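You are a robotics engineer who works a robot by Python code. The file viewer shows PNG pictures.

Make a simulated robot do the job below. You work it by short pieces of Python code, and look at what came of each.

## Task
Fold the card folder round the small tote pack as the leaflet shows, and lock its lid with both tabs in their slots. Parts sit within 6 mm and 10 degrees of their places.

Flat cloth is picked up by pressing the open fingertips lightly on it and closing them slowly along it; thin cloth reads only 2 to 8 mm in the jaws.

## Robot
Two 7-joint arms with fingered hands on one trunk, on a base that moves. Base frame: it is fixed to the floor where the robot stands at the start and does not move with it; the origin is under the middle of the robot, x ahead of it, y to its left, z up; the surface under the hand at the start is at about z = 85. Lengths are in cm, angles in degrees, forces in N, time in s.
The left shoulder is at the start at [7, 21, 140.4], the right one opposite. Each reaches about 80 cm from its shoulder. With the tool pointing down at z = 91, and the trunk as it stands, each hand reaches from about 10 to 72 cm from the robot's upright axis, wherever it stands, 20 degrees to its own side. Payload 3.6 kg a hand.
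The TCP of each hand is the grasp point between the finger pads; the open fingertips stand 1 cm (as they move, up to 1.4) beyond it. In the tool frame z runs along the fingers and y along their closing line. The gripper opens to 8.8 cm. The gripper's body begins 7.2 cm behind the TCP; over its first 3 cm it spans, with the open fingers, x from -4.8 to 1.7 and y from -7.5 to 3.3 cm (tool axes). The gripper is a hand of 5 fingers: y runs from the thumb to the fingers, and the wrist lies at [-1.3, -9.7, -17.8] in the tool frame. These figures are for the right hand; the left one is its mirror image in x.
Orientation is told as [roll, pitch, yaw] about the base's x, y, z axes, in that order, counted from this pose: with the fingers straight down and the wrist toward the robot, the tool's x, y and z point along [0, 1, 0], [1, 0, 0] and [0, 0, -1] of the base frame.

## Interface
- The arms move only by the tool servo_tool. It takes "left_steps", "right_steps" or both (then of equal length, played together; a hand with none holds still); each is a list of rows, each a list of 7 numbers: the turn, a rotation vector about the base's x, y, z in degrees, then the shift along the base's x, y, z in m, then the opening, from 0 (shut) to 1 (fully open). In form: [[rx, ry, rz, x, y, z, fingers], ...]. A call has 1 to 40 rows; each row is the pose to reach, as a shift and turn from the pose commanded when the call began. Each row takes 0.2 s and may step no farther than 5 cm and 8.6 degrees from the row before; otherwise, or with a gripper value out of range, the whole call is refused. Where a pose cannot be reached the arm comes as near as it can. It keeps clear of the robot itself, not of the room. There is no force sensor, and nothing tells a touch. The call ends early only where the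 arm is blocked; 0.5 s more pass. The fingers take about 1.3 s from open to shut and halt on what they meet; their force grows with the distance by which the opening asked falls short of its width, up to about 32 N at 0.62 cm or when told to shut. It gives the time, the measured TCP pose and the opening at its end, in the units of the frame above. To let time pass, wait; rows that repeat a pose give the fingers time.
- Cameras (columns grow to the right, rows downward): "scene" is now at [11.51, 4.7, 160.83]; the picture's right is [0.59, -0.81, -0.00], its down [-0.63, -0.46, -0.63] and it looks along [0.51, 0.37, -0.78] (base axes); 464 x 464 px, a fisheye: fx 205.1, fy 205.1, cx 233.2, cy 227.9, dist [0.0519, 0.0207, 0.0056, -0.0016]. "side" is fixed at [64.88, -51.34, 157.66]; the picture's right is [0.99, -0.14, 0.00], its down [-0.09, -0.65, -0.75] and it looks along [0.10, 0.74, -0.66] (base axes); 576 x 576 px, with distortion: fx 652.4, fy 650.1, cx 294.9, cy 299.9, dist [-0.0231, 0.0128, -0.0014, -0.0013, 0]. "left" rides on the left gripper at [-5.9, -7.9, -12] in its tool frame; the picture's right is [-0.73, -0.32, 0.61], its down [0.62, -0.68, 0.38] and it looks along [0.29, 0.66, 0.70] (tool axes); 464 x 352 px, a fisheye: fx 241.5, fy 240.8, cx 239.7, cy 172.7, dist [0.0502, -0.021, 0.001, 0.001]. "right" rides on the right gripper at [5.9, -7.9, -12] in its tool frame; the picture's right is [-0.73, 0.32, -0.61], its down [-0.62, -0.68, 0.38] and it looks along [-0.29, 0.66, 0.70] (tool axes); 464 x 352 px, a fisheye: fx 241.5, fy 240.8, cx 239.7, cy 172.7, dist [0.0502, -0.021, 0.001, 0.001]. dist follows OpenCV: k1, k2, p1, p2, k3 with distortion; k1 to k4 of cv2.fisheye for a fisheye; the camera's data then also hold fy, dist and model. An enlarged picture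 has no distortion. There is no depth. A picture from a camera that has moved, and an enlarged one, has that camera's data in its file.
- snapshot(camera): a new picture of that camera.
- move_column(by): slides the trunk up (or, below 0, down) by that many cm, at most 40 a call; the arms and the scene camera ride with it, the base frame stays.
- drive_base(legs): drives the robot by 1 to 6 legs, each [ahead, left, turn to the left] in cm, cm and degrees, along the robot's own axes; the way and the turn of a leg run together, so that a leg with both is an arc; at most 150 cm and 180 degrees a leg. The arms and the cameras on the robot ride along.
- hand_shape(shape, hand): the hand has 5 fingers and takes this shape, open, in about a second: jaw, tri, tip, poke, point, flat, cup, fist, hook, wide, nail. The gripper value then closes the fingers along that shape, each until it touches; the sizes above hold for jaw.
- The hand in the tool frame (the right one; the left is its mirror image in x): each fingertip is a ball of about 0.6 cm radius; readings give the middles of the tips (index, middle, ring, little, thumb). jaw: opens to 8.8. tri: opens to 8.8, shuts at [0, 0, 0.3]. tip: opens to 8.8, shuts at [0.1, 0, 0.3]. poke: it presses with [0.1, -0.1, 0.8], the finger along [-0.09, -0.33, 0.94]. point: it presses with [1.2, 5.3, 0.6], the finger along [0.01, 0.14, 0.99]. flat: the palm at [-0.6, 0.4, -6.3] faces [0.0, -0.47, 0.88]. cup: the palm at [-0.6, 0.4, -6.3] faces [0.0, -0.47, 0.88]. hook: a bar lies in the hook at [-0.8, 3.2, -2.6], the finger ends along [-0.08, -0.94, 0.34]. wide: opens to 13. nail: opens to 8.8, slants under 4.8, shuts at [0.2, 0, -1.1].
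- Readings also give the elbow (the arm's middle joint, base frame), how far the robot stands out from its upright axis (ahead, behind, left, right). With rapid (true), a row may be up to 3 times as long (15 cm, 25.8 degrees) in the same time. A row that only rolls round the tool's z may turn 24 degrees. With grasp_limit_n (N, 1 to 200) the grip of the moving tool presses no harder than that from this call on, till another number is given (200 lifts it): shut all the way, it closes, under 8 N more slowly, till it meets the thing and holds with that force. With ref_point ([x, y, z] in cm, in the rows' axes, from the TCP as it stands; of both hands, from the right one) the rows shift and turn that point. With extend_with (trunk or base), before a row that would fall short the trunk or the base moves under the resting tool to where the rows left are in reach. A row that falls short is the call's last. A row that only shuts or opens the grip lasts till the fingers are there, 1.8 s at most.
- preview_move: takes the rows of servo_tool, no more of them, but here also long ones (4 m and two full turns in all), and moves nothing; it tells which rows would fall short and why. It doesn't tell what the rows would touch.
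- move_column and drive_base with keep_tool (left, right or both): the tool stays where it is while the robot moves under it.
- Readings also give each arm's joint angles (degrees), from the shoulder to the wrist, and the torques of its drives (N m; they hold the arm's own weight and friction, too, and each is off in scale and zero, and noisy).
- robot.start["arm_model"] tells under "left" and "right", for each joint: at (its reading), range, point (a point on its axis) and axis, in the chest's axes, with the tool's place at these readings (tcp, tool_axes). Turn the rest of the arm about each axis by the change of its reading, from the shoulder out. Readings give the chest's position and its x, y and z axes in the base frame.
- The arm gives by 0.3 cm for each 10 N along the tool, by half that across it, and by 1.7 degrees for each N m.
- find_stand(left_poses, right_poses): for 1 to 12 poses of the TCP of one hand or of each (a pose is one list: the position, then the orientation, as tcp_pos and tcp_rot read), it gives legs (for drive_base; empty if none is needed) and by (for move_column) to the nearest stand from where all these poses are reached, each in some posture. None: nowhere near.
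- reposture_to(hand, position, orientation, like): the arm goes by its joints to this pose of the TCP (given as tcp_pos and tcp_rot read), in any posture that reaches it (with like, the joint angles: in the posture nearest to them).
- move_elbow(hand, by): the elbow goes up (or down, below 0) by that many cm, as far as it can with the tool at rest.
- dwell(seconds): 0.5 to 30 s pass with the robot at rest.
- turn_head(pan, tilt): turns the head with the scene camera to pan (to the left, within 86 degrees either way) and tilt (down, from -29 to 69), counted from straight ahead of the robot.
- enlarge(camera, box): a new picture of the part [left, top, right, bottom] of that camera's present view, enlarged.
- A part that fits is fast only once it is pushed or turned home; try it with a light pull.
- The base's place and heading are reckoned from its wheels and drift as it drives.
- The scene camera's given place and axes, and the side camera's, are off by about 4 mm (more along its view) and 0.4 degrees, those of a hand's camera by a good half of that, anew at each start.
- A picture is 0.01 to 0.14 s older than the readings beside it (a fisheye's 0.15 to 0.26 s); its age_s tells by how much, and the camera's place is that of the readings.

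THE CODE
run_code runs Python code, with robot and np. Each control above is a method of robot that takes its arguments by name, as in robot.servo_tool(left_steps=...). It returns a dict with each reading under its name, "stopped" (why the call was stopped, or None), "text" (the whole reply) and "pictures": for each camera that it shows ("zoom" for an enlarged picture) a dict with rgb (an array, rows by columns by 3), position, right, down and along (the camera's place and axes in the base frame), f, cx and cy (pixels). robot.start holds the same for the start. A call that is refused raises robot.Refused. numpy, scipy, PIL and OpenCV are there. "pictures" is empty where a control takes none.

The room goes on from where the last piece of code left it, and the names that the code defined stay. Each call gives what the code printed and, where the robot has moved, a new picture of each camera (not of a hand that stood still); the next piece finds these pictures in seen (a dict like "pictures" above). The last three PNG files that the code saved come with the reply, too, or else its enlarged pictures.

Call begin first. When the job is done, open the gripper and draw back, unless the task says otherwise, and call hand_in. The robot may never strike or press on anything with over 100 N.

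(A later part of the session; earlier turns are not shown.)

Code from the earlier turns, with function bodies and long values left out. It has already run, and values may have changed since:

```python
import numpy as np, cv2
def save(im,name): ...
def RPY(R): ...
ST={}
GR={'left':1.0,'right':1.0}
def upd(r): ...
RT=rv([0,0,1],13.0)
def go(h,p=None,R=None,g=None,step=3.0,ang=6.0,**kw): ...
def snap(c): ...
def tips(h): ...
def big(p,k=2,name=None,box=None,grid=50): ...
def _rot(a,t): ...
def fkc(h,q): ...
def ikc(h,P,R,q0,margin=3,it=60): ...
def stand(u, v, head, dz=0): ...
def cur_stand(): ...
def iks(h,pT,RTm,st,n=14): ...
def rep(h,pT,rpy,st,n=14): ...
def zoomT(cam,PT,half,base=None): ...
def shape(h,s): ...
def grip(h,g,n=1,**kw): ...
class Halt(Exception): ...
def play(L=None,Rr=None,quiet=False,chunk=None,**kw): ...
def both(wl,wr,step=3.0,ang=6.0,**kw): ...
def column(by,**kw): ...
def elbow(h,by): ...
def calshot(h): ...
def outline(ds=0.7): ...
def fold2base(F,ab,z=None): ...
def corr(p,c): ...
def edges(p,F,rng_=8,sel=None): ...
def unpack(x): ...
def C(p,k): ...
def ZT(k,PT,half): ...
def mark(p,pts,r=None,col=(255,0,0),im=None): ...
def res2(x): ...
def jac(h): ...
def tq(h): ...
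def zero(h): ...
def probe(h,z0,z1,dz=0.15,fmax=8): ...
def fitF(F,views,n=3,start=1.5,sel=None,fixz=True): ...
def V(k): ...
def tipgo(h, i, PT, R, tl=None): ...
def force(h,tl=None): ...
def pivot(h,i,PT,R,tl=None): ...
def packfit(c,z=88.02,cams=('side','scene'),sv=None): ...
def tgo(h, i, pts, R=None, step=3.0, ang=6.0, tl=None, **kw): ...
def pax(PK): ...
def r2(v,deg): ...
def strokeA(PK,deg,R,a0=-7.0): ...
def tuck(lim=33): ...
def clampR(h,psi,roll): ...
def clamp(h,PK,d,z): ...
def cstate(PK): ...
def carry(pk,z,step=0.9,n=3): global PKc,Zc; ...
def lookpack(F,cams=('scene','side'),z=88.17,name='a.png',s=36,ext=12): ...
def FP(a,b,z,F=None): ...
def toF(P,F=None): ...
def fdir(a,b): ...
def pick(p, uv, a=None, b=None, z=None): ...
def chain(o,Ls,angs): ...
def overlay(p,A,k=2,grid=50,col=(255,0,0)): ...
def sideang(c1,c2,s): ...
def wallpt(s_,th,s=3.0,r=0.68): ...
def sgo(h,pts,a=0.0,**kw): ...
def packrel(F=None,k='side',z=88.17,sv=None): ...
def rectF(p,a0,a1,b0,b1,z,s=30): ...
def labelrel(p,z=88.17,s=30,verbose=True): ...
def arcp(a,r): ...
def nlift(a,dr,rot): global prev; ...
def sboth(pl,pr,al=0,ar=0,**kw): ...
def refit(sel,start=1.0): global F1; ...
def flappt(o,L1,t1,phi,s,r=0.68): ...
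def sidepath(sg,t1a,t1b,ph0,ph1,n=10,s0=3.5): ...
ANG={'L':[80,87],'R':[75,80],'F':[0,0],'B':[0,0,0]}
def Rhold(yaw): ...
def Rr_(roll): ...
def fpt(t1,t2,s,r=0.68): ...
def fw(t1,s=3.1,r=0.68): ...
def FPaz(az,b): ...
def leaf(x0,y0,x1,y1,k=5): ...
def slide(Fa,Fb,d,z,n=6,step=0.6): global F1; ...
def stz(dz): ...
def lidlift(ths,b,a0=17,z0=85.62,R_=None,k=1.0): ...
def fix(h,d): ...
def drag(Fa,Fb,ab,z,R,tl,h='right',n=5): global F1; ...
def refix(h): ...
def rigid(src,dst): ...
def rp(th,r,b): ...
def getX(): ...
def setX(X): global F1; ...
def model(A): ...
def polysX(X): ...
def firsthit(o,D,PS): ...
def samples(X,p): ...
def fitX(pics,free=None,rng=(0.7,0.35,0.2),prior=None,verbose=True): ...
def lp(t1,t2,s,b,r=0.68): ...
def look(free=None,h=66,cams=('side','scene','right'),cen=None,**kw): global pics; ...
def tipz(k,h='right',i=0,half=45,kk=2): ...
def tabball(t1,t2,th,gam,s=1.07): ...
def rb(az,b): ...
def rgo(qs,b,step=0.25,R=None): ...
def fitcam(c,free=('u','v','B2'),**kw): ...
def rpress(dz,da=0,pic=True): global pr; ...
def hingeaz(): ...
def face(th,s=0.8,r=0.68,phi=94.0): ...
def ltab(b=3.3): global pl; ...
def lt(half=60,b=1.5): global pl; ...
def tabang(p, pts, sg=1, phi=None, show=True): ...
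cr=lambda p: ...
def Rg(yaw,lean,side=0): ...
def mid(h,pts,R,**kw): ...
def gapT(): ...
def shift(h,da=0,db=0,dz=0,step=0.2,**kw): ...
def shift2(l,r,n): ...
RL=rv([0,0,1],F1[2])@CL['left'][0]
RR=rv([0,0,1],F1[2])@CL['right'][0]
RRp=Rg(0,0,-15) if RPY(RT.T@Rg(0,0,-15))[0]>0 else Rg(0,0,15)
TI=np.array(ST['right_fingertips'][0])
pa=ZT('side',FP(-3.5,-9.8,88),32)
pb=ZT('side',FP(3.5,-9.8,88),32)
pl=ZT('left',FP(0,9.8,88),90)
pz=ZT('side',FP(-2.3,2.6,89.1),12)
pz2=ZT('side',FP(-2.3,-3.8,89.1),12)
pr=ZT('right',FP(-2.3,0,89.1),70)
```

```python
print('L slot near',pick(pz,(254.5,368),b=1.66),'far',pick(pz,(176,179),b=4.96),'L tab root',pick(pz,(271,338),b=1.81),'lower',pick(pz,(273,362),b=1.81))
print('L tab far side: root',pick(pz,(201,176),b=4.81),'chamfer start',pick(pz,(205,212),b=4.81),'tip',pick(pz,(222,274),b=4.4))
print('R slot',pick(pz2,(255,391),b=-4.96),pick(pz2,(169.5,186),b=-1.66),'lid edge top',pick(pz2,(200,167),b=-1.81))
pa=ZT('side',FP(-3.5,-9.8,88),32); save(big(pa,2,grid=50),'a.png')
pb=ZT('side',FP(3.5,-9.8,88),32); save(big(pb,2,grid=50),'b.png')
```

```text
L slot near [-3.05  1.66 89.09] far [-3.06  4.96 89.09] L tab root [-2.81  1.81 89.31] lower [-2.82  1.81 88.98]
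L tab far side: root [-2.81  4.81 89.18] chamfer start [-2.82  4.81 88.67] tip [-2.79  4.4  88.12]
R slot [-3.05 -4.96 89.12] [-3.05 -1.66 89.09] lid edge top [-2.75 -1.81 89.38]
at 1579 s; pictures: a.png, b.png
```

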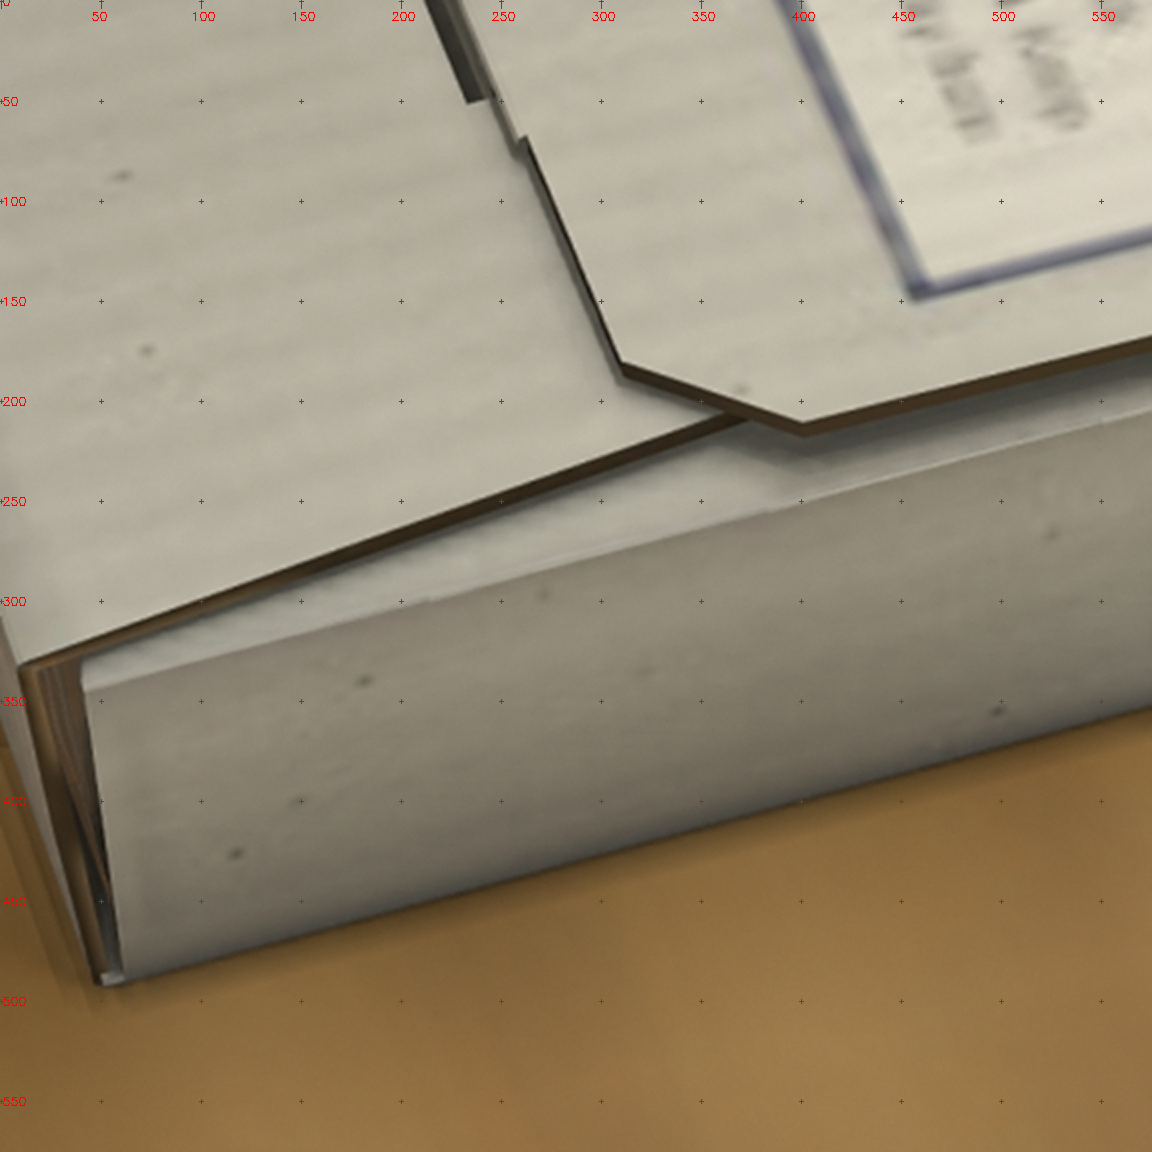

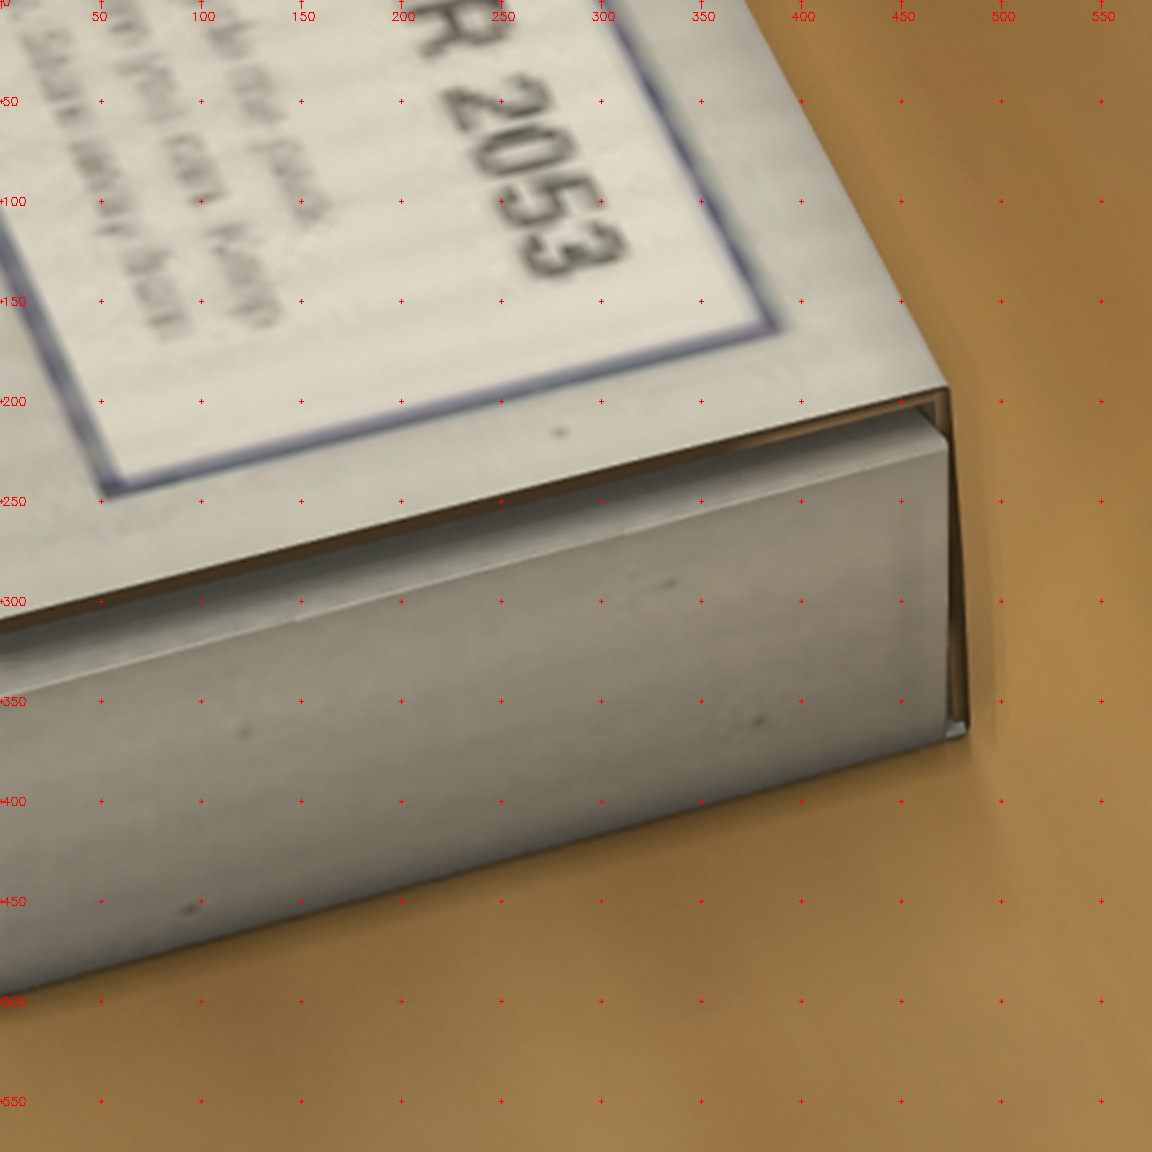

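```python
print('R wall top edge',pick(pb,(472,223),z=88.72),pick(pa,(42,344),z=88.72),'bottom',pick(pb,(472,369),z=85.02),pick(pa,(62,491),z=85.02))
def press(b,a=-1.2,fmax=9,hold=8):
    tgo('right',0,[FP(a,b,92.5),FP(a,b,91.0)],RRp,tl=TI,step=2.0,quiet=True)
    zero('right')
    for z in(90.3,90.0,89.8,89.65,89.5,89.35,89.2):
        tgo('right',0,[FP(a,b,z)],RRp,tl=TI,step=0.2,quiet=True)
        f=force('right',TI); print(z,f,np.round(toF(tips('right')[0]),2).tolist())
        if f[2]<-fmax+1: break
    upd(robot.dwell(seconds=hold)); print('after hold',force('right',TI))
    tgo('right',0,[FP(a,b,90.6)],RRp,tl=TI,step=0.2,quiet=True)
    tgo('right',0,[FP(a,b,92.5)],RRp,tl=TI,step=1.0,quiet=True)
press(-3.3); press(3.3)
tgo('right',0,[FP(-9,-3,94)],RRp,tl=TI,step=2.0)
pz=ZT('side',FP(-2.3,2.6,89.1),12); save(big(pz,2,grid=50),'a.png')
pa=ZT('side',FP(-3.5,-9.8,88),32); save(big(pa,2,grid=50),'b.png')
pb=ZT('side',FP(3.5,-9.8,88),32); save(big(pb,2,grid=50),'c.png')
```

```text
R wall top edge [  6.68 -10.1   88.72] [ -7.7  -10.12  88.72] bottom [ 6.71 -9.9  85.02] [-7.71 -9.94 85.02]
90.3 [ 1.9  1.5 -1.7] [-1.2, -3.32, 90.2]
90.0 [ 1.8  1.1 -2.1] [-1.05, -3.44, 90.16]
89.8 [ 0.3  1.4 -3.2] [-1.1, -3.46, 89.88]
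89.65 [ 1.3  1.4 -5.4] [-1.0, -3.43, 89.75]
89.5 [ 1.1  0.3 -7.1] [-1.02, -3.33, 89.72]
89.35 [ 2.4  0.  -7.2] [-0.96, -3.37, 89.56]
89.2 [ 2.7 -0.7 -7.5] [-1.02, -3.44, 89.42]
after hold [ 1.5 -0.1 -7.3]
90.3 [-0.3 -0.3  0.7] [-1.17, 3.18, 90.16]
90.0 [-0.4 -0.3  0.2] [-1.14, 3.09, 89.88]
89.8 [-0.  -0.1 -0.3] [-1.17, 3.15, 89.69]
89.65 [-0.6 -1.3 -0.3] [-1.14, 3.09, 89.7]
89.5 [-0.4  0.2 -3.8] [-1.19, 3.01, 89.63]
89.35 [ 1.9  0.  -5.2] [-1.05, 3.09, 89.66]
89.2 [ 2.1 -0.2 -8. ] [-1.12, 3.17, 89.62]
after hold [-3.9 -1.1 -9.6]
right T [54.64  8.67 94.12] err [-0.04 -0.18 -0.09] 0.3deg gap 7.89 elbowT [ 30.1 -21.4 102.8] q [1.0, -2.6, -47.4, 109.2, -25.6, -80.6, 61.4]
at 1624 s; pictures: scene, side, a.png, b.png, c.png
```

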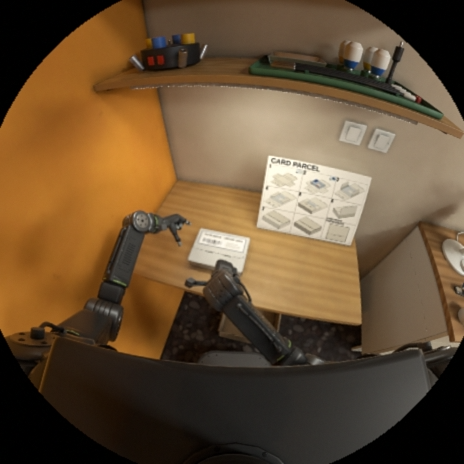

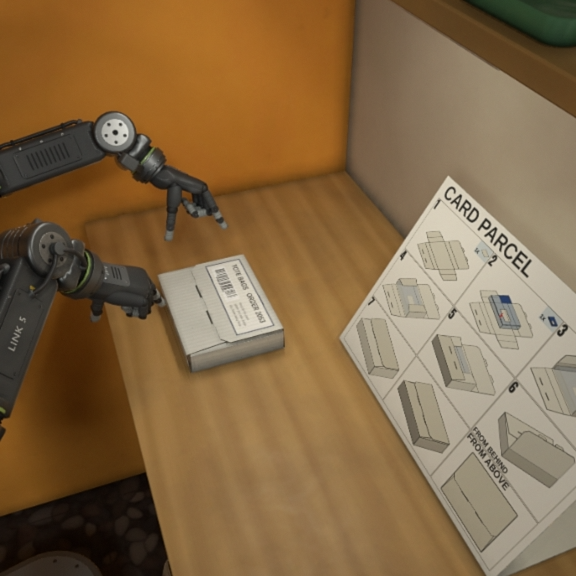

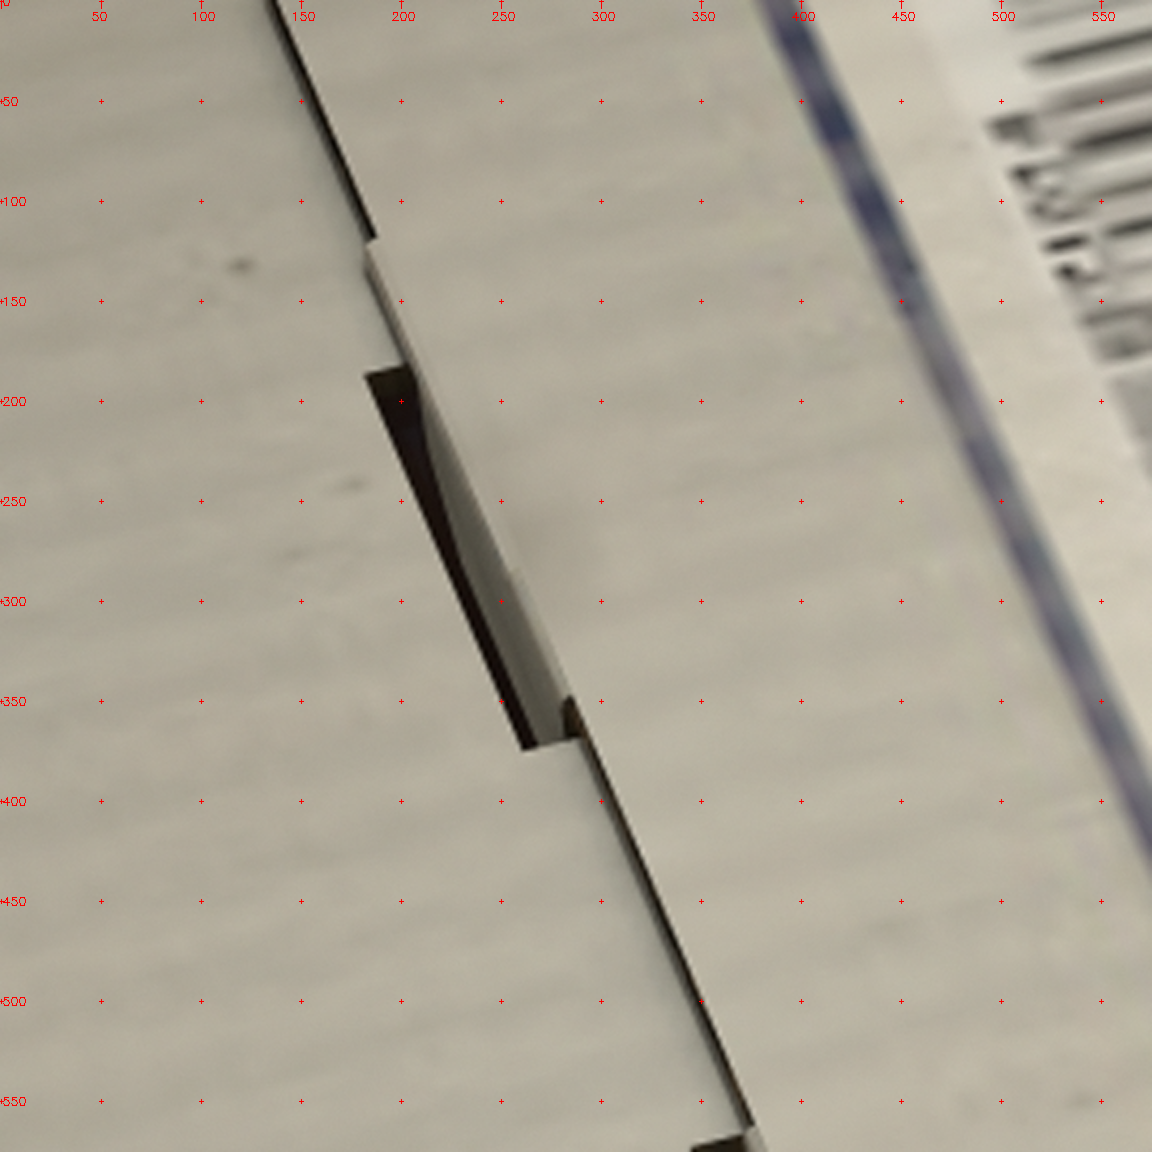

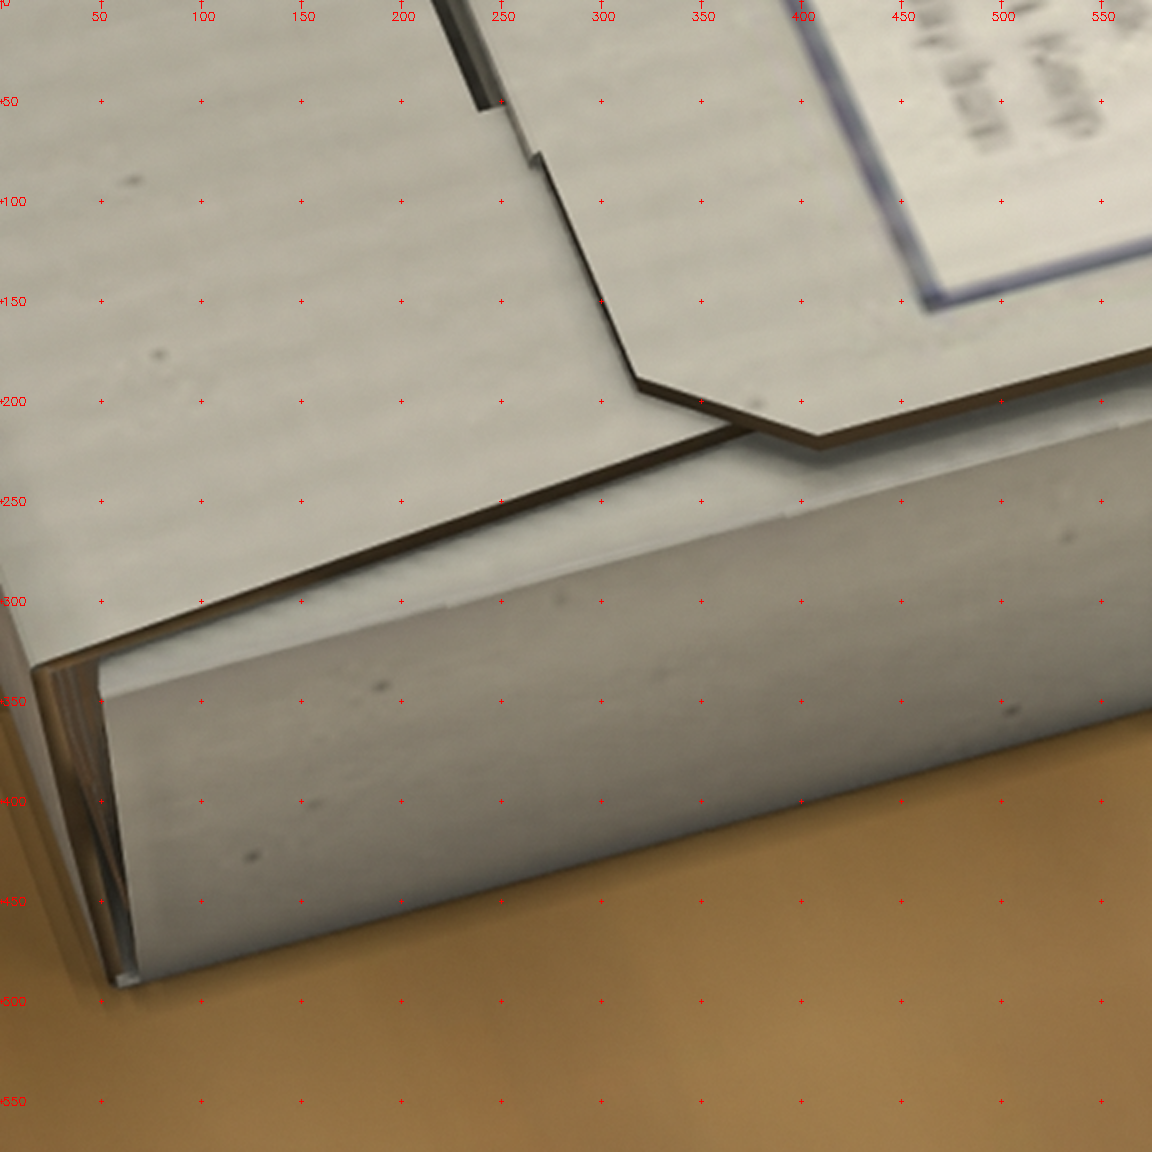

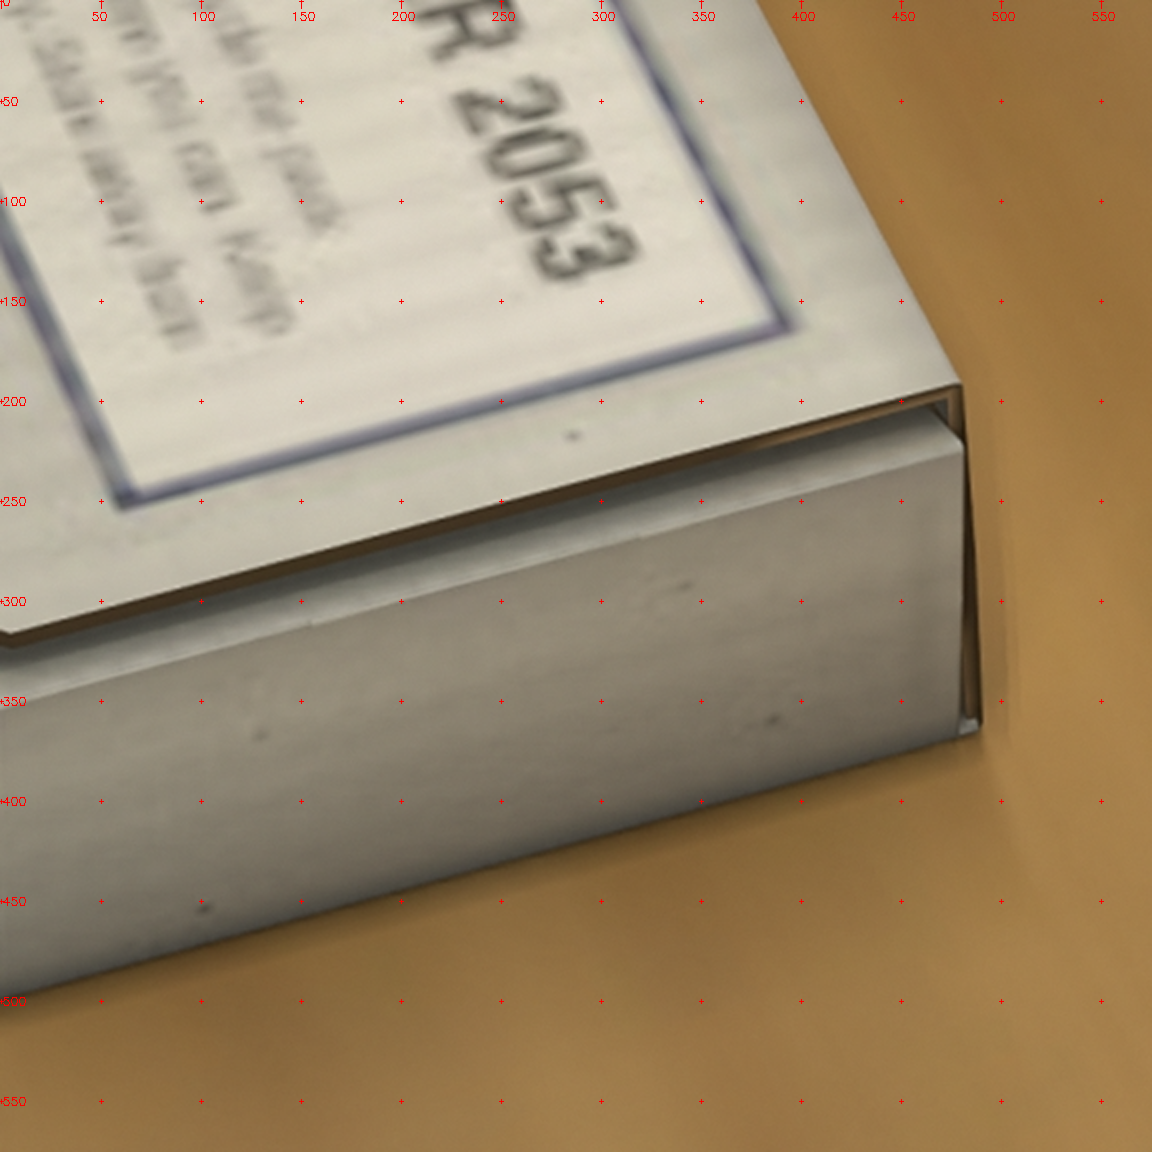

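```python
print('R wall top edge',pick(pb,(480.5,224),z=88.72),pick(pa,(50,348),z=88.72),'bottom',pick(pb,(479,368),z=85.02),pick(pa,(69,491),z=85.02))
print('front top',pick(pa,(17,333),b=-9.9),'base FR',pick(pa,(57,491),b=-9.9),'rear top',pick(pb,(480,191),b=-9.9),'base RR',pick(pb,(490,365),b=-9.9),'lid edge',pick(pa,(318,188),b=-8.7),'slot',pick(pa,(239,55),b=-4.96))
go('right',FP(-14,-16,99),RR,1.0)
ps=ZT('scene',FP(0,0,88),42); save(big(ps,2,grid=50),'a.png')
pl=ZT('left',FP(-7,10,87.3),45); save(big(pl,2,grid=50),'b.png')
pl2=ZT('left',FP(7,10,87.3),35); save(big(pl2,2,grid=50),'c.png')
```

```text
R wall top edge [  6.8  -10.17  88.72] [ -7.6  -10.26  88.72] bottom [ 6.83 -9.92 85.02] [-7.6  -9.98 85.02]
front top [-8.04 -9.9  88.88] base FR [-7.78 -9.9  85.01] rear top [ 6.9  -9.9  89.21] base RR [ 7.04 -9.9  85.  ] lid edge [-2.62 -8.7  89.17] slot [-2.96 -4.96 89.  ]
right T [54.53 -4.05 98.64] err [ 0.08 -0.05 -0.36] 0.5deg gap 7.89 elbowT [ 26.7 -35.  104. ] q [-12.1, 19.9, -30.7, 135.9, -3.0, -71.4, 59.7]
at 1630 s; pictures: scene, right, side, a.png, b.png, c.png
```

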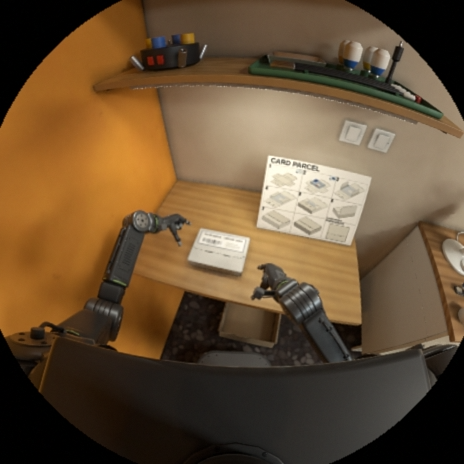

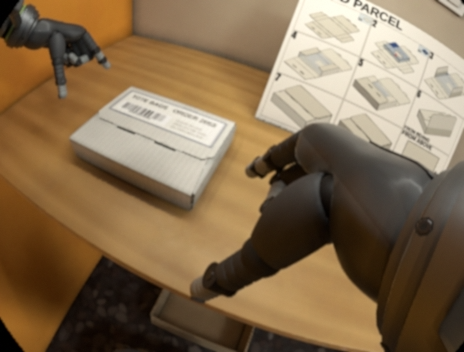

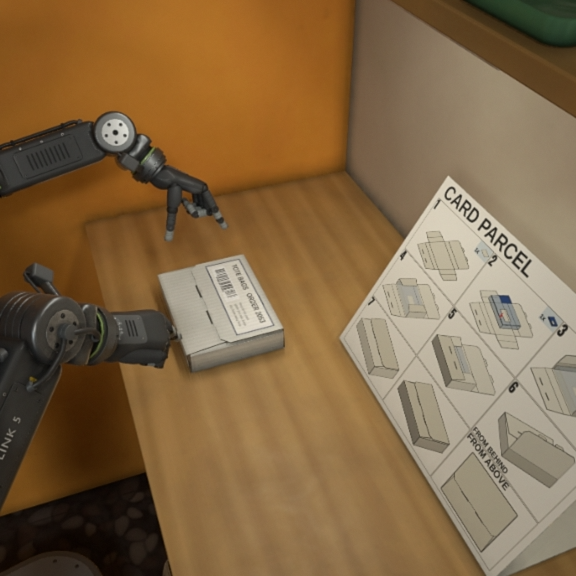

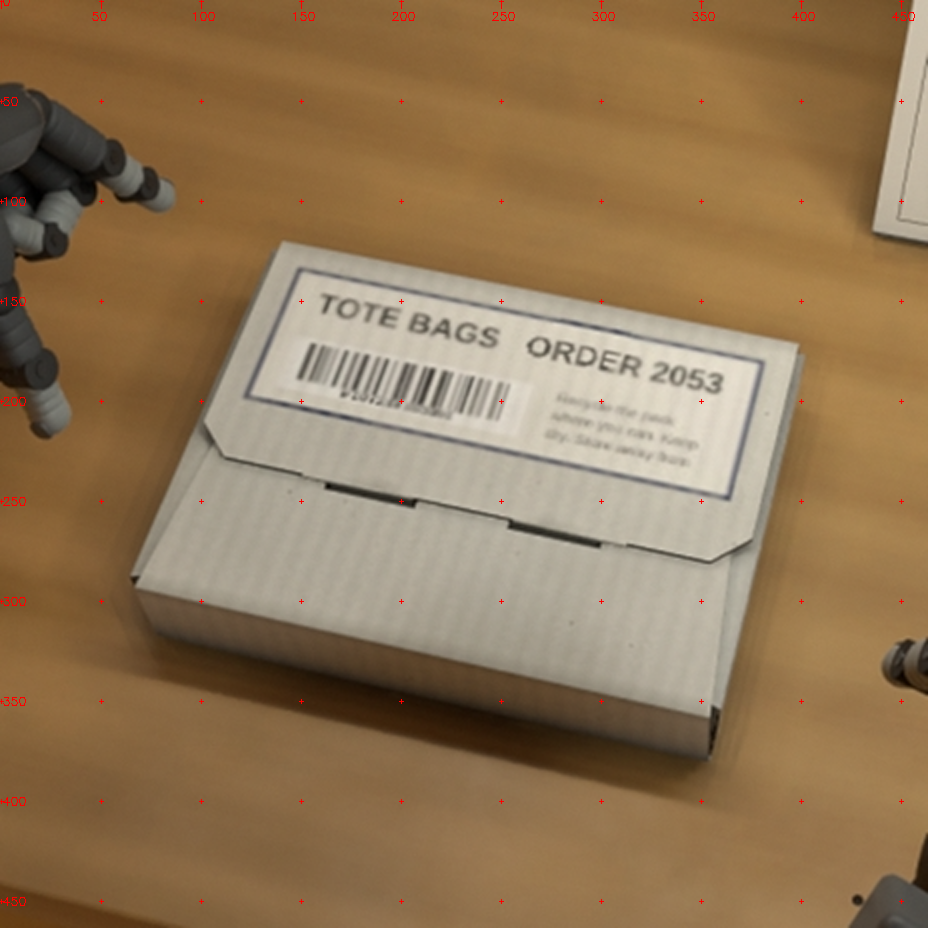

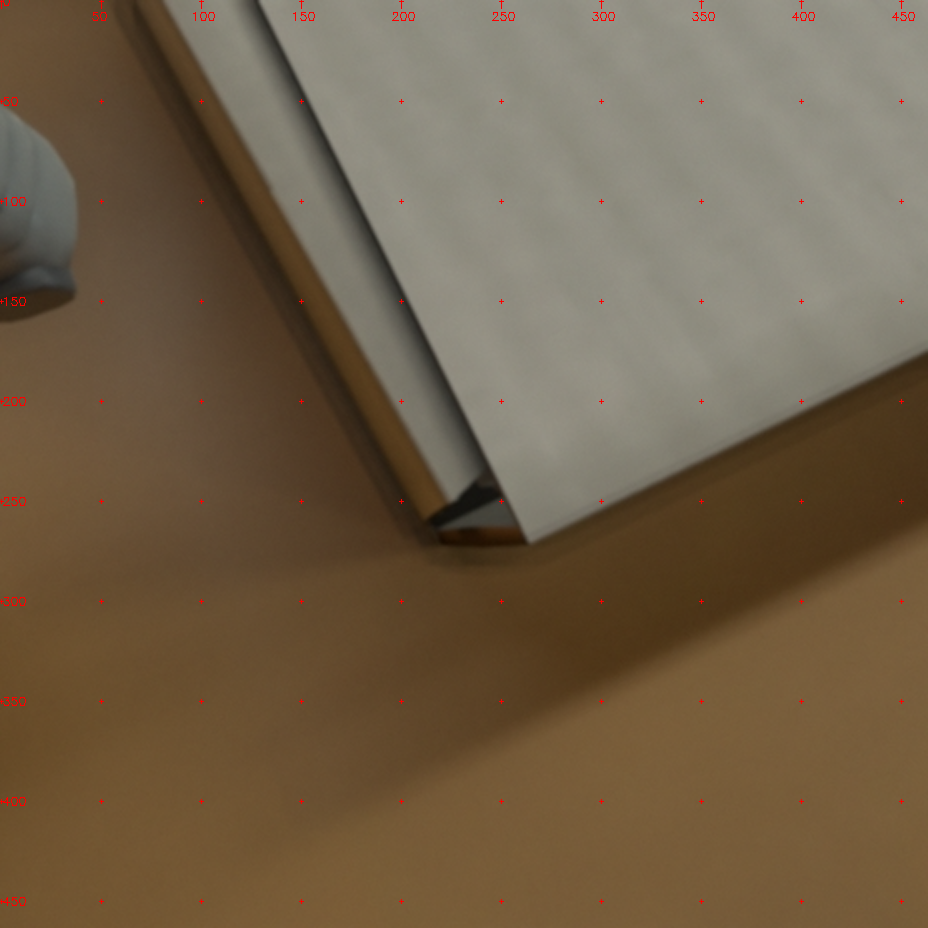

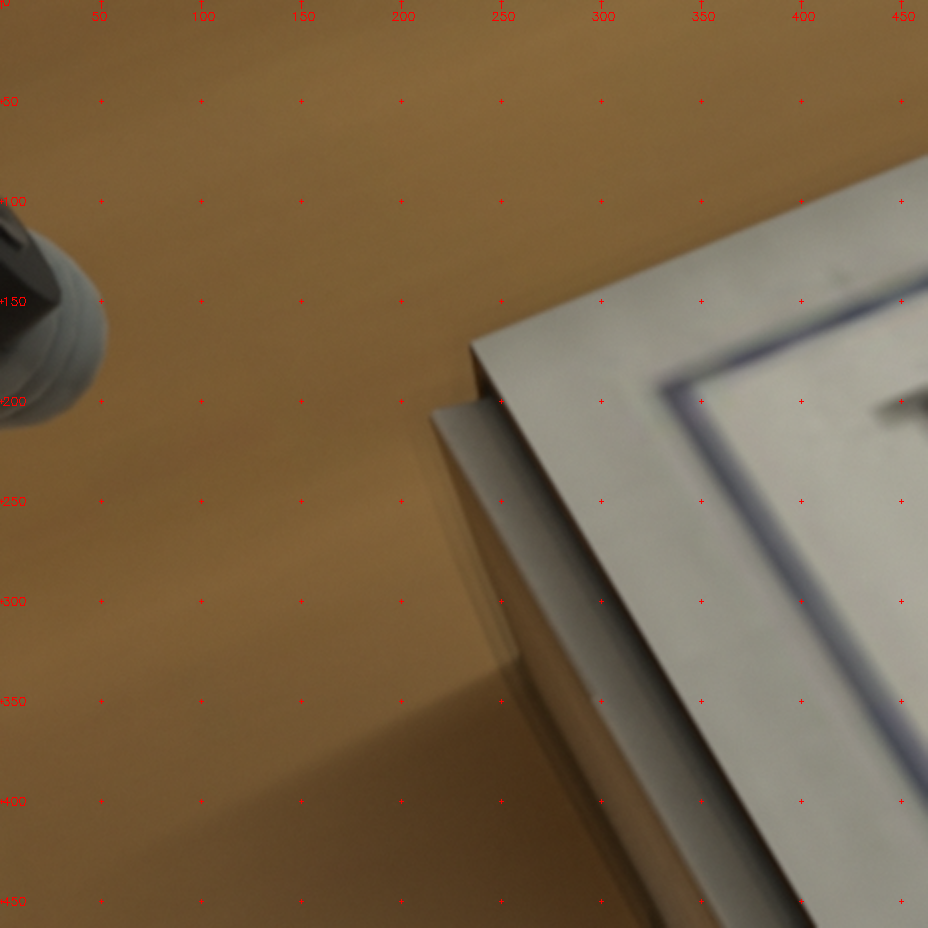

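```python
A=pick(pl2,(235,171),z=89.22); B=pick(pl2,(215,206),z=88.75); print(A,B,'left wall',90-np.degrees(np.arcsin((B[1]-A[1]-0.05)/3.62)))
A=pick(pl,(264,271),z=88.95); B=pick(pl,(225,252),z=88.75); print(A,B,'left wall',90-np.degrees(np.arcsin((B[1]-A[1]-0.05)/3.62)))
q0=ZT('side',FP(-2.3,-3,88.5),55); l0=ZT('left',FP(7,10,87.3),35)
upd(robot.dwell(seconds=30))
q1=ZT('side',FP(-2.3,-3,88.5),55); l1=ZT('left',FP(7,10,87.3),35)
def dif(a,b): return np.clip(128+3*(cv2.GaussianBlur(b['rgb'].astype(float),(0,0),1)-cv2.GaussianBlur(a['rgb'].astype(float),(0,0),1)),0,255)
save(np.hstack([q0['rgb'],q1['rgb'],dif(q0,q1)]),'a.png'); save(np.hstack([l0['rgb'],l1['rgb'],dif(l0,l1)]),'b.png')
```

```text
[ 6.53  9.89 89.22] [ 6.44 10.31 88.75] left wall 84.13355681320387
[-8.32  9.84 88.95] [-7.86 10.25 88.75] left wall 84.29264323616738
at 1664 s; pictures: scene, side, a.png, b.png
```

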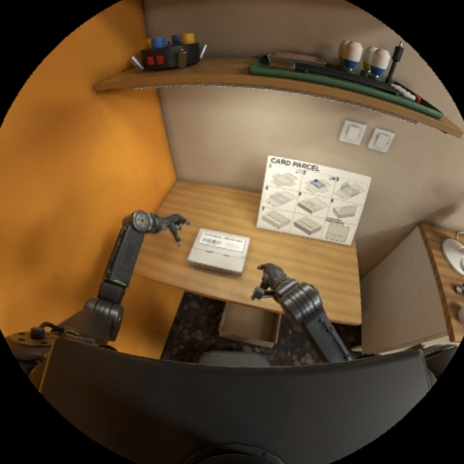

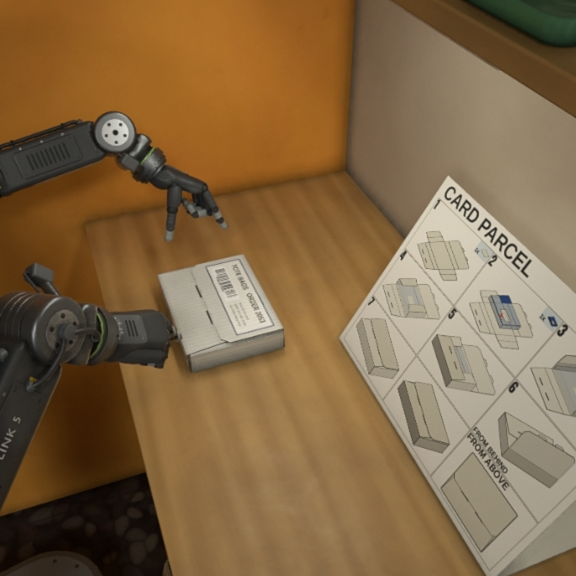

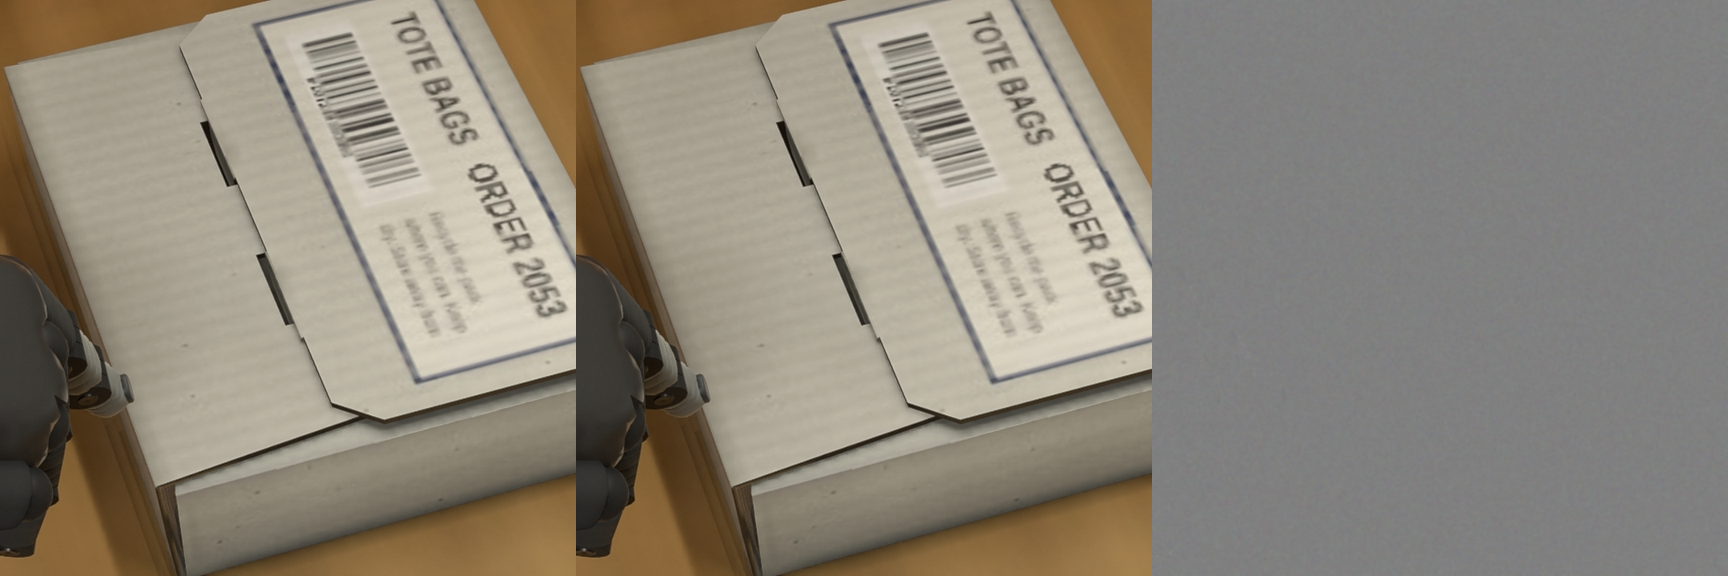

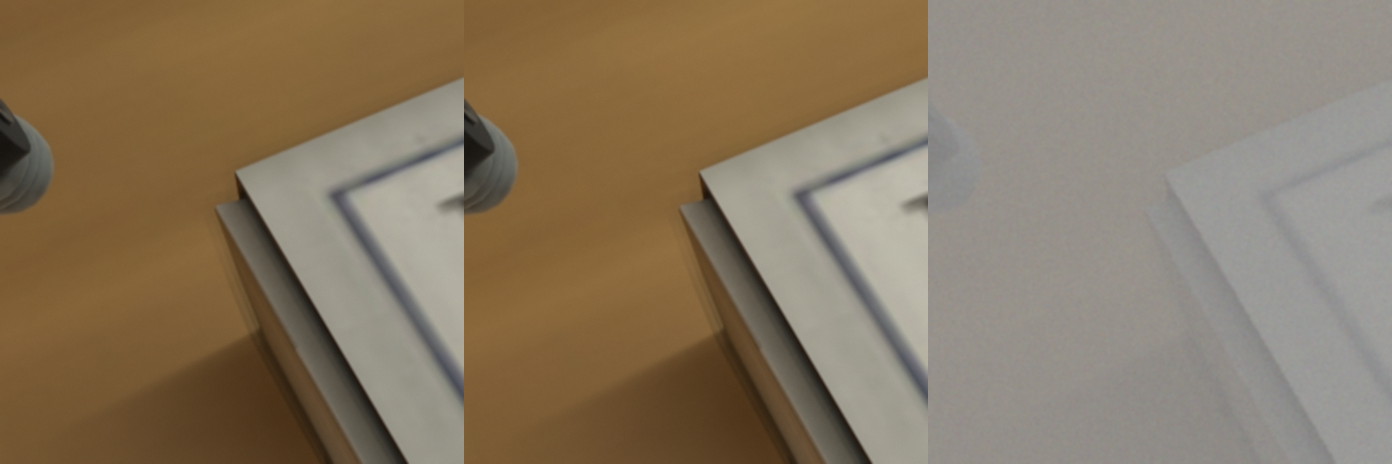

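```python
go('left',FP(-6,13,97),RL,1.0)
column(7); refix('left'); refix('right')
for h in('left','right'): shape(h,'jaw')
print(ST['left_finger_gap'],ST['right_finger_gap'])
for h in('left','right'): print(h,np.round([toF(t) for t in tips(h)],1).tolist())
ps=ZT('scene',FP(0,0,88),60); save(big(ps,2,grid=0),'a.png')
q2=ZT('side',FP(0,0,88),75); save(big(q2,2,grid=0),'b.png')
s0=robot.start['pictures']['side']['rgb']; s1=V('side')['rgb']; save(np.hstack([s0,s1]),'c.png')
```

```text
left T [62.73 25.05 97.05] err [0.07 0.1  0.05] 0.2deg gap 8.2 elbowT [ 23.6  31.1 106.9] q [8.3, 28.0, -4.1, 100.2, 55.1, -66.5, 5.1]
chest [18.46, -1.79, 140.28] None
left T [ 62.82  25.02 104.1 ] err [0.16 0.07 0.1 ] 0.2deg gap 8.2 elbowT [ 23.6  31.1 114. ] q [8.5, 27.4, -3.6, 99.9, 54.9, -67.1, 4.5]
right T [ 54.53  -4.09 105.57] err [ 0.08 -0.1  -0.43] 0.5deg gap 7.89 elbowT [ 27.2 -34.8 111.1] q [-12.0, 19.7, -30.7, 135.8, -3.1, -71.5, 59.6]
fixed right [ 0.08 -0.1  -0.43]
8.79 8.14
left [[-0.8, 12.7, 104.3], [-1.0, 13.9, 103.6], [-0.9, 15.2, 103.1], [-1.2, 17.0, 103.9], [-10.9, 12.9, 103.9]]
right [[-9.1, -15.4, 105.7], [-9.3, -16.6, 104.9], [-9.6, -17.9, 104.3], [-10.1, -19.7, 105.0], [-18.9, -16.0, 105.5]]
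at 1671 s; pictures: scene, right, left, side, a.png, b.png, c.png
```

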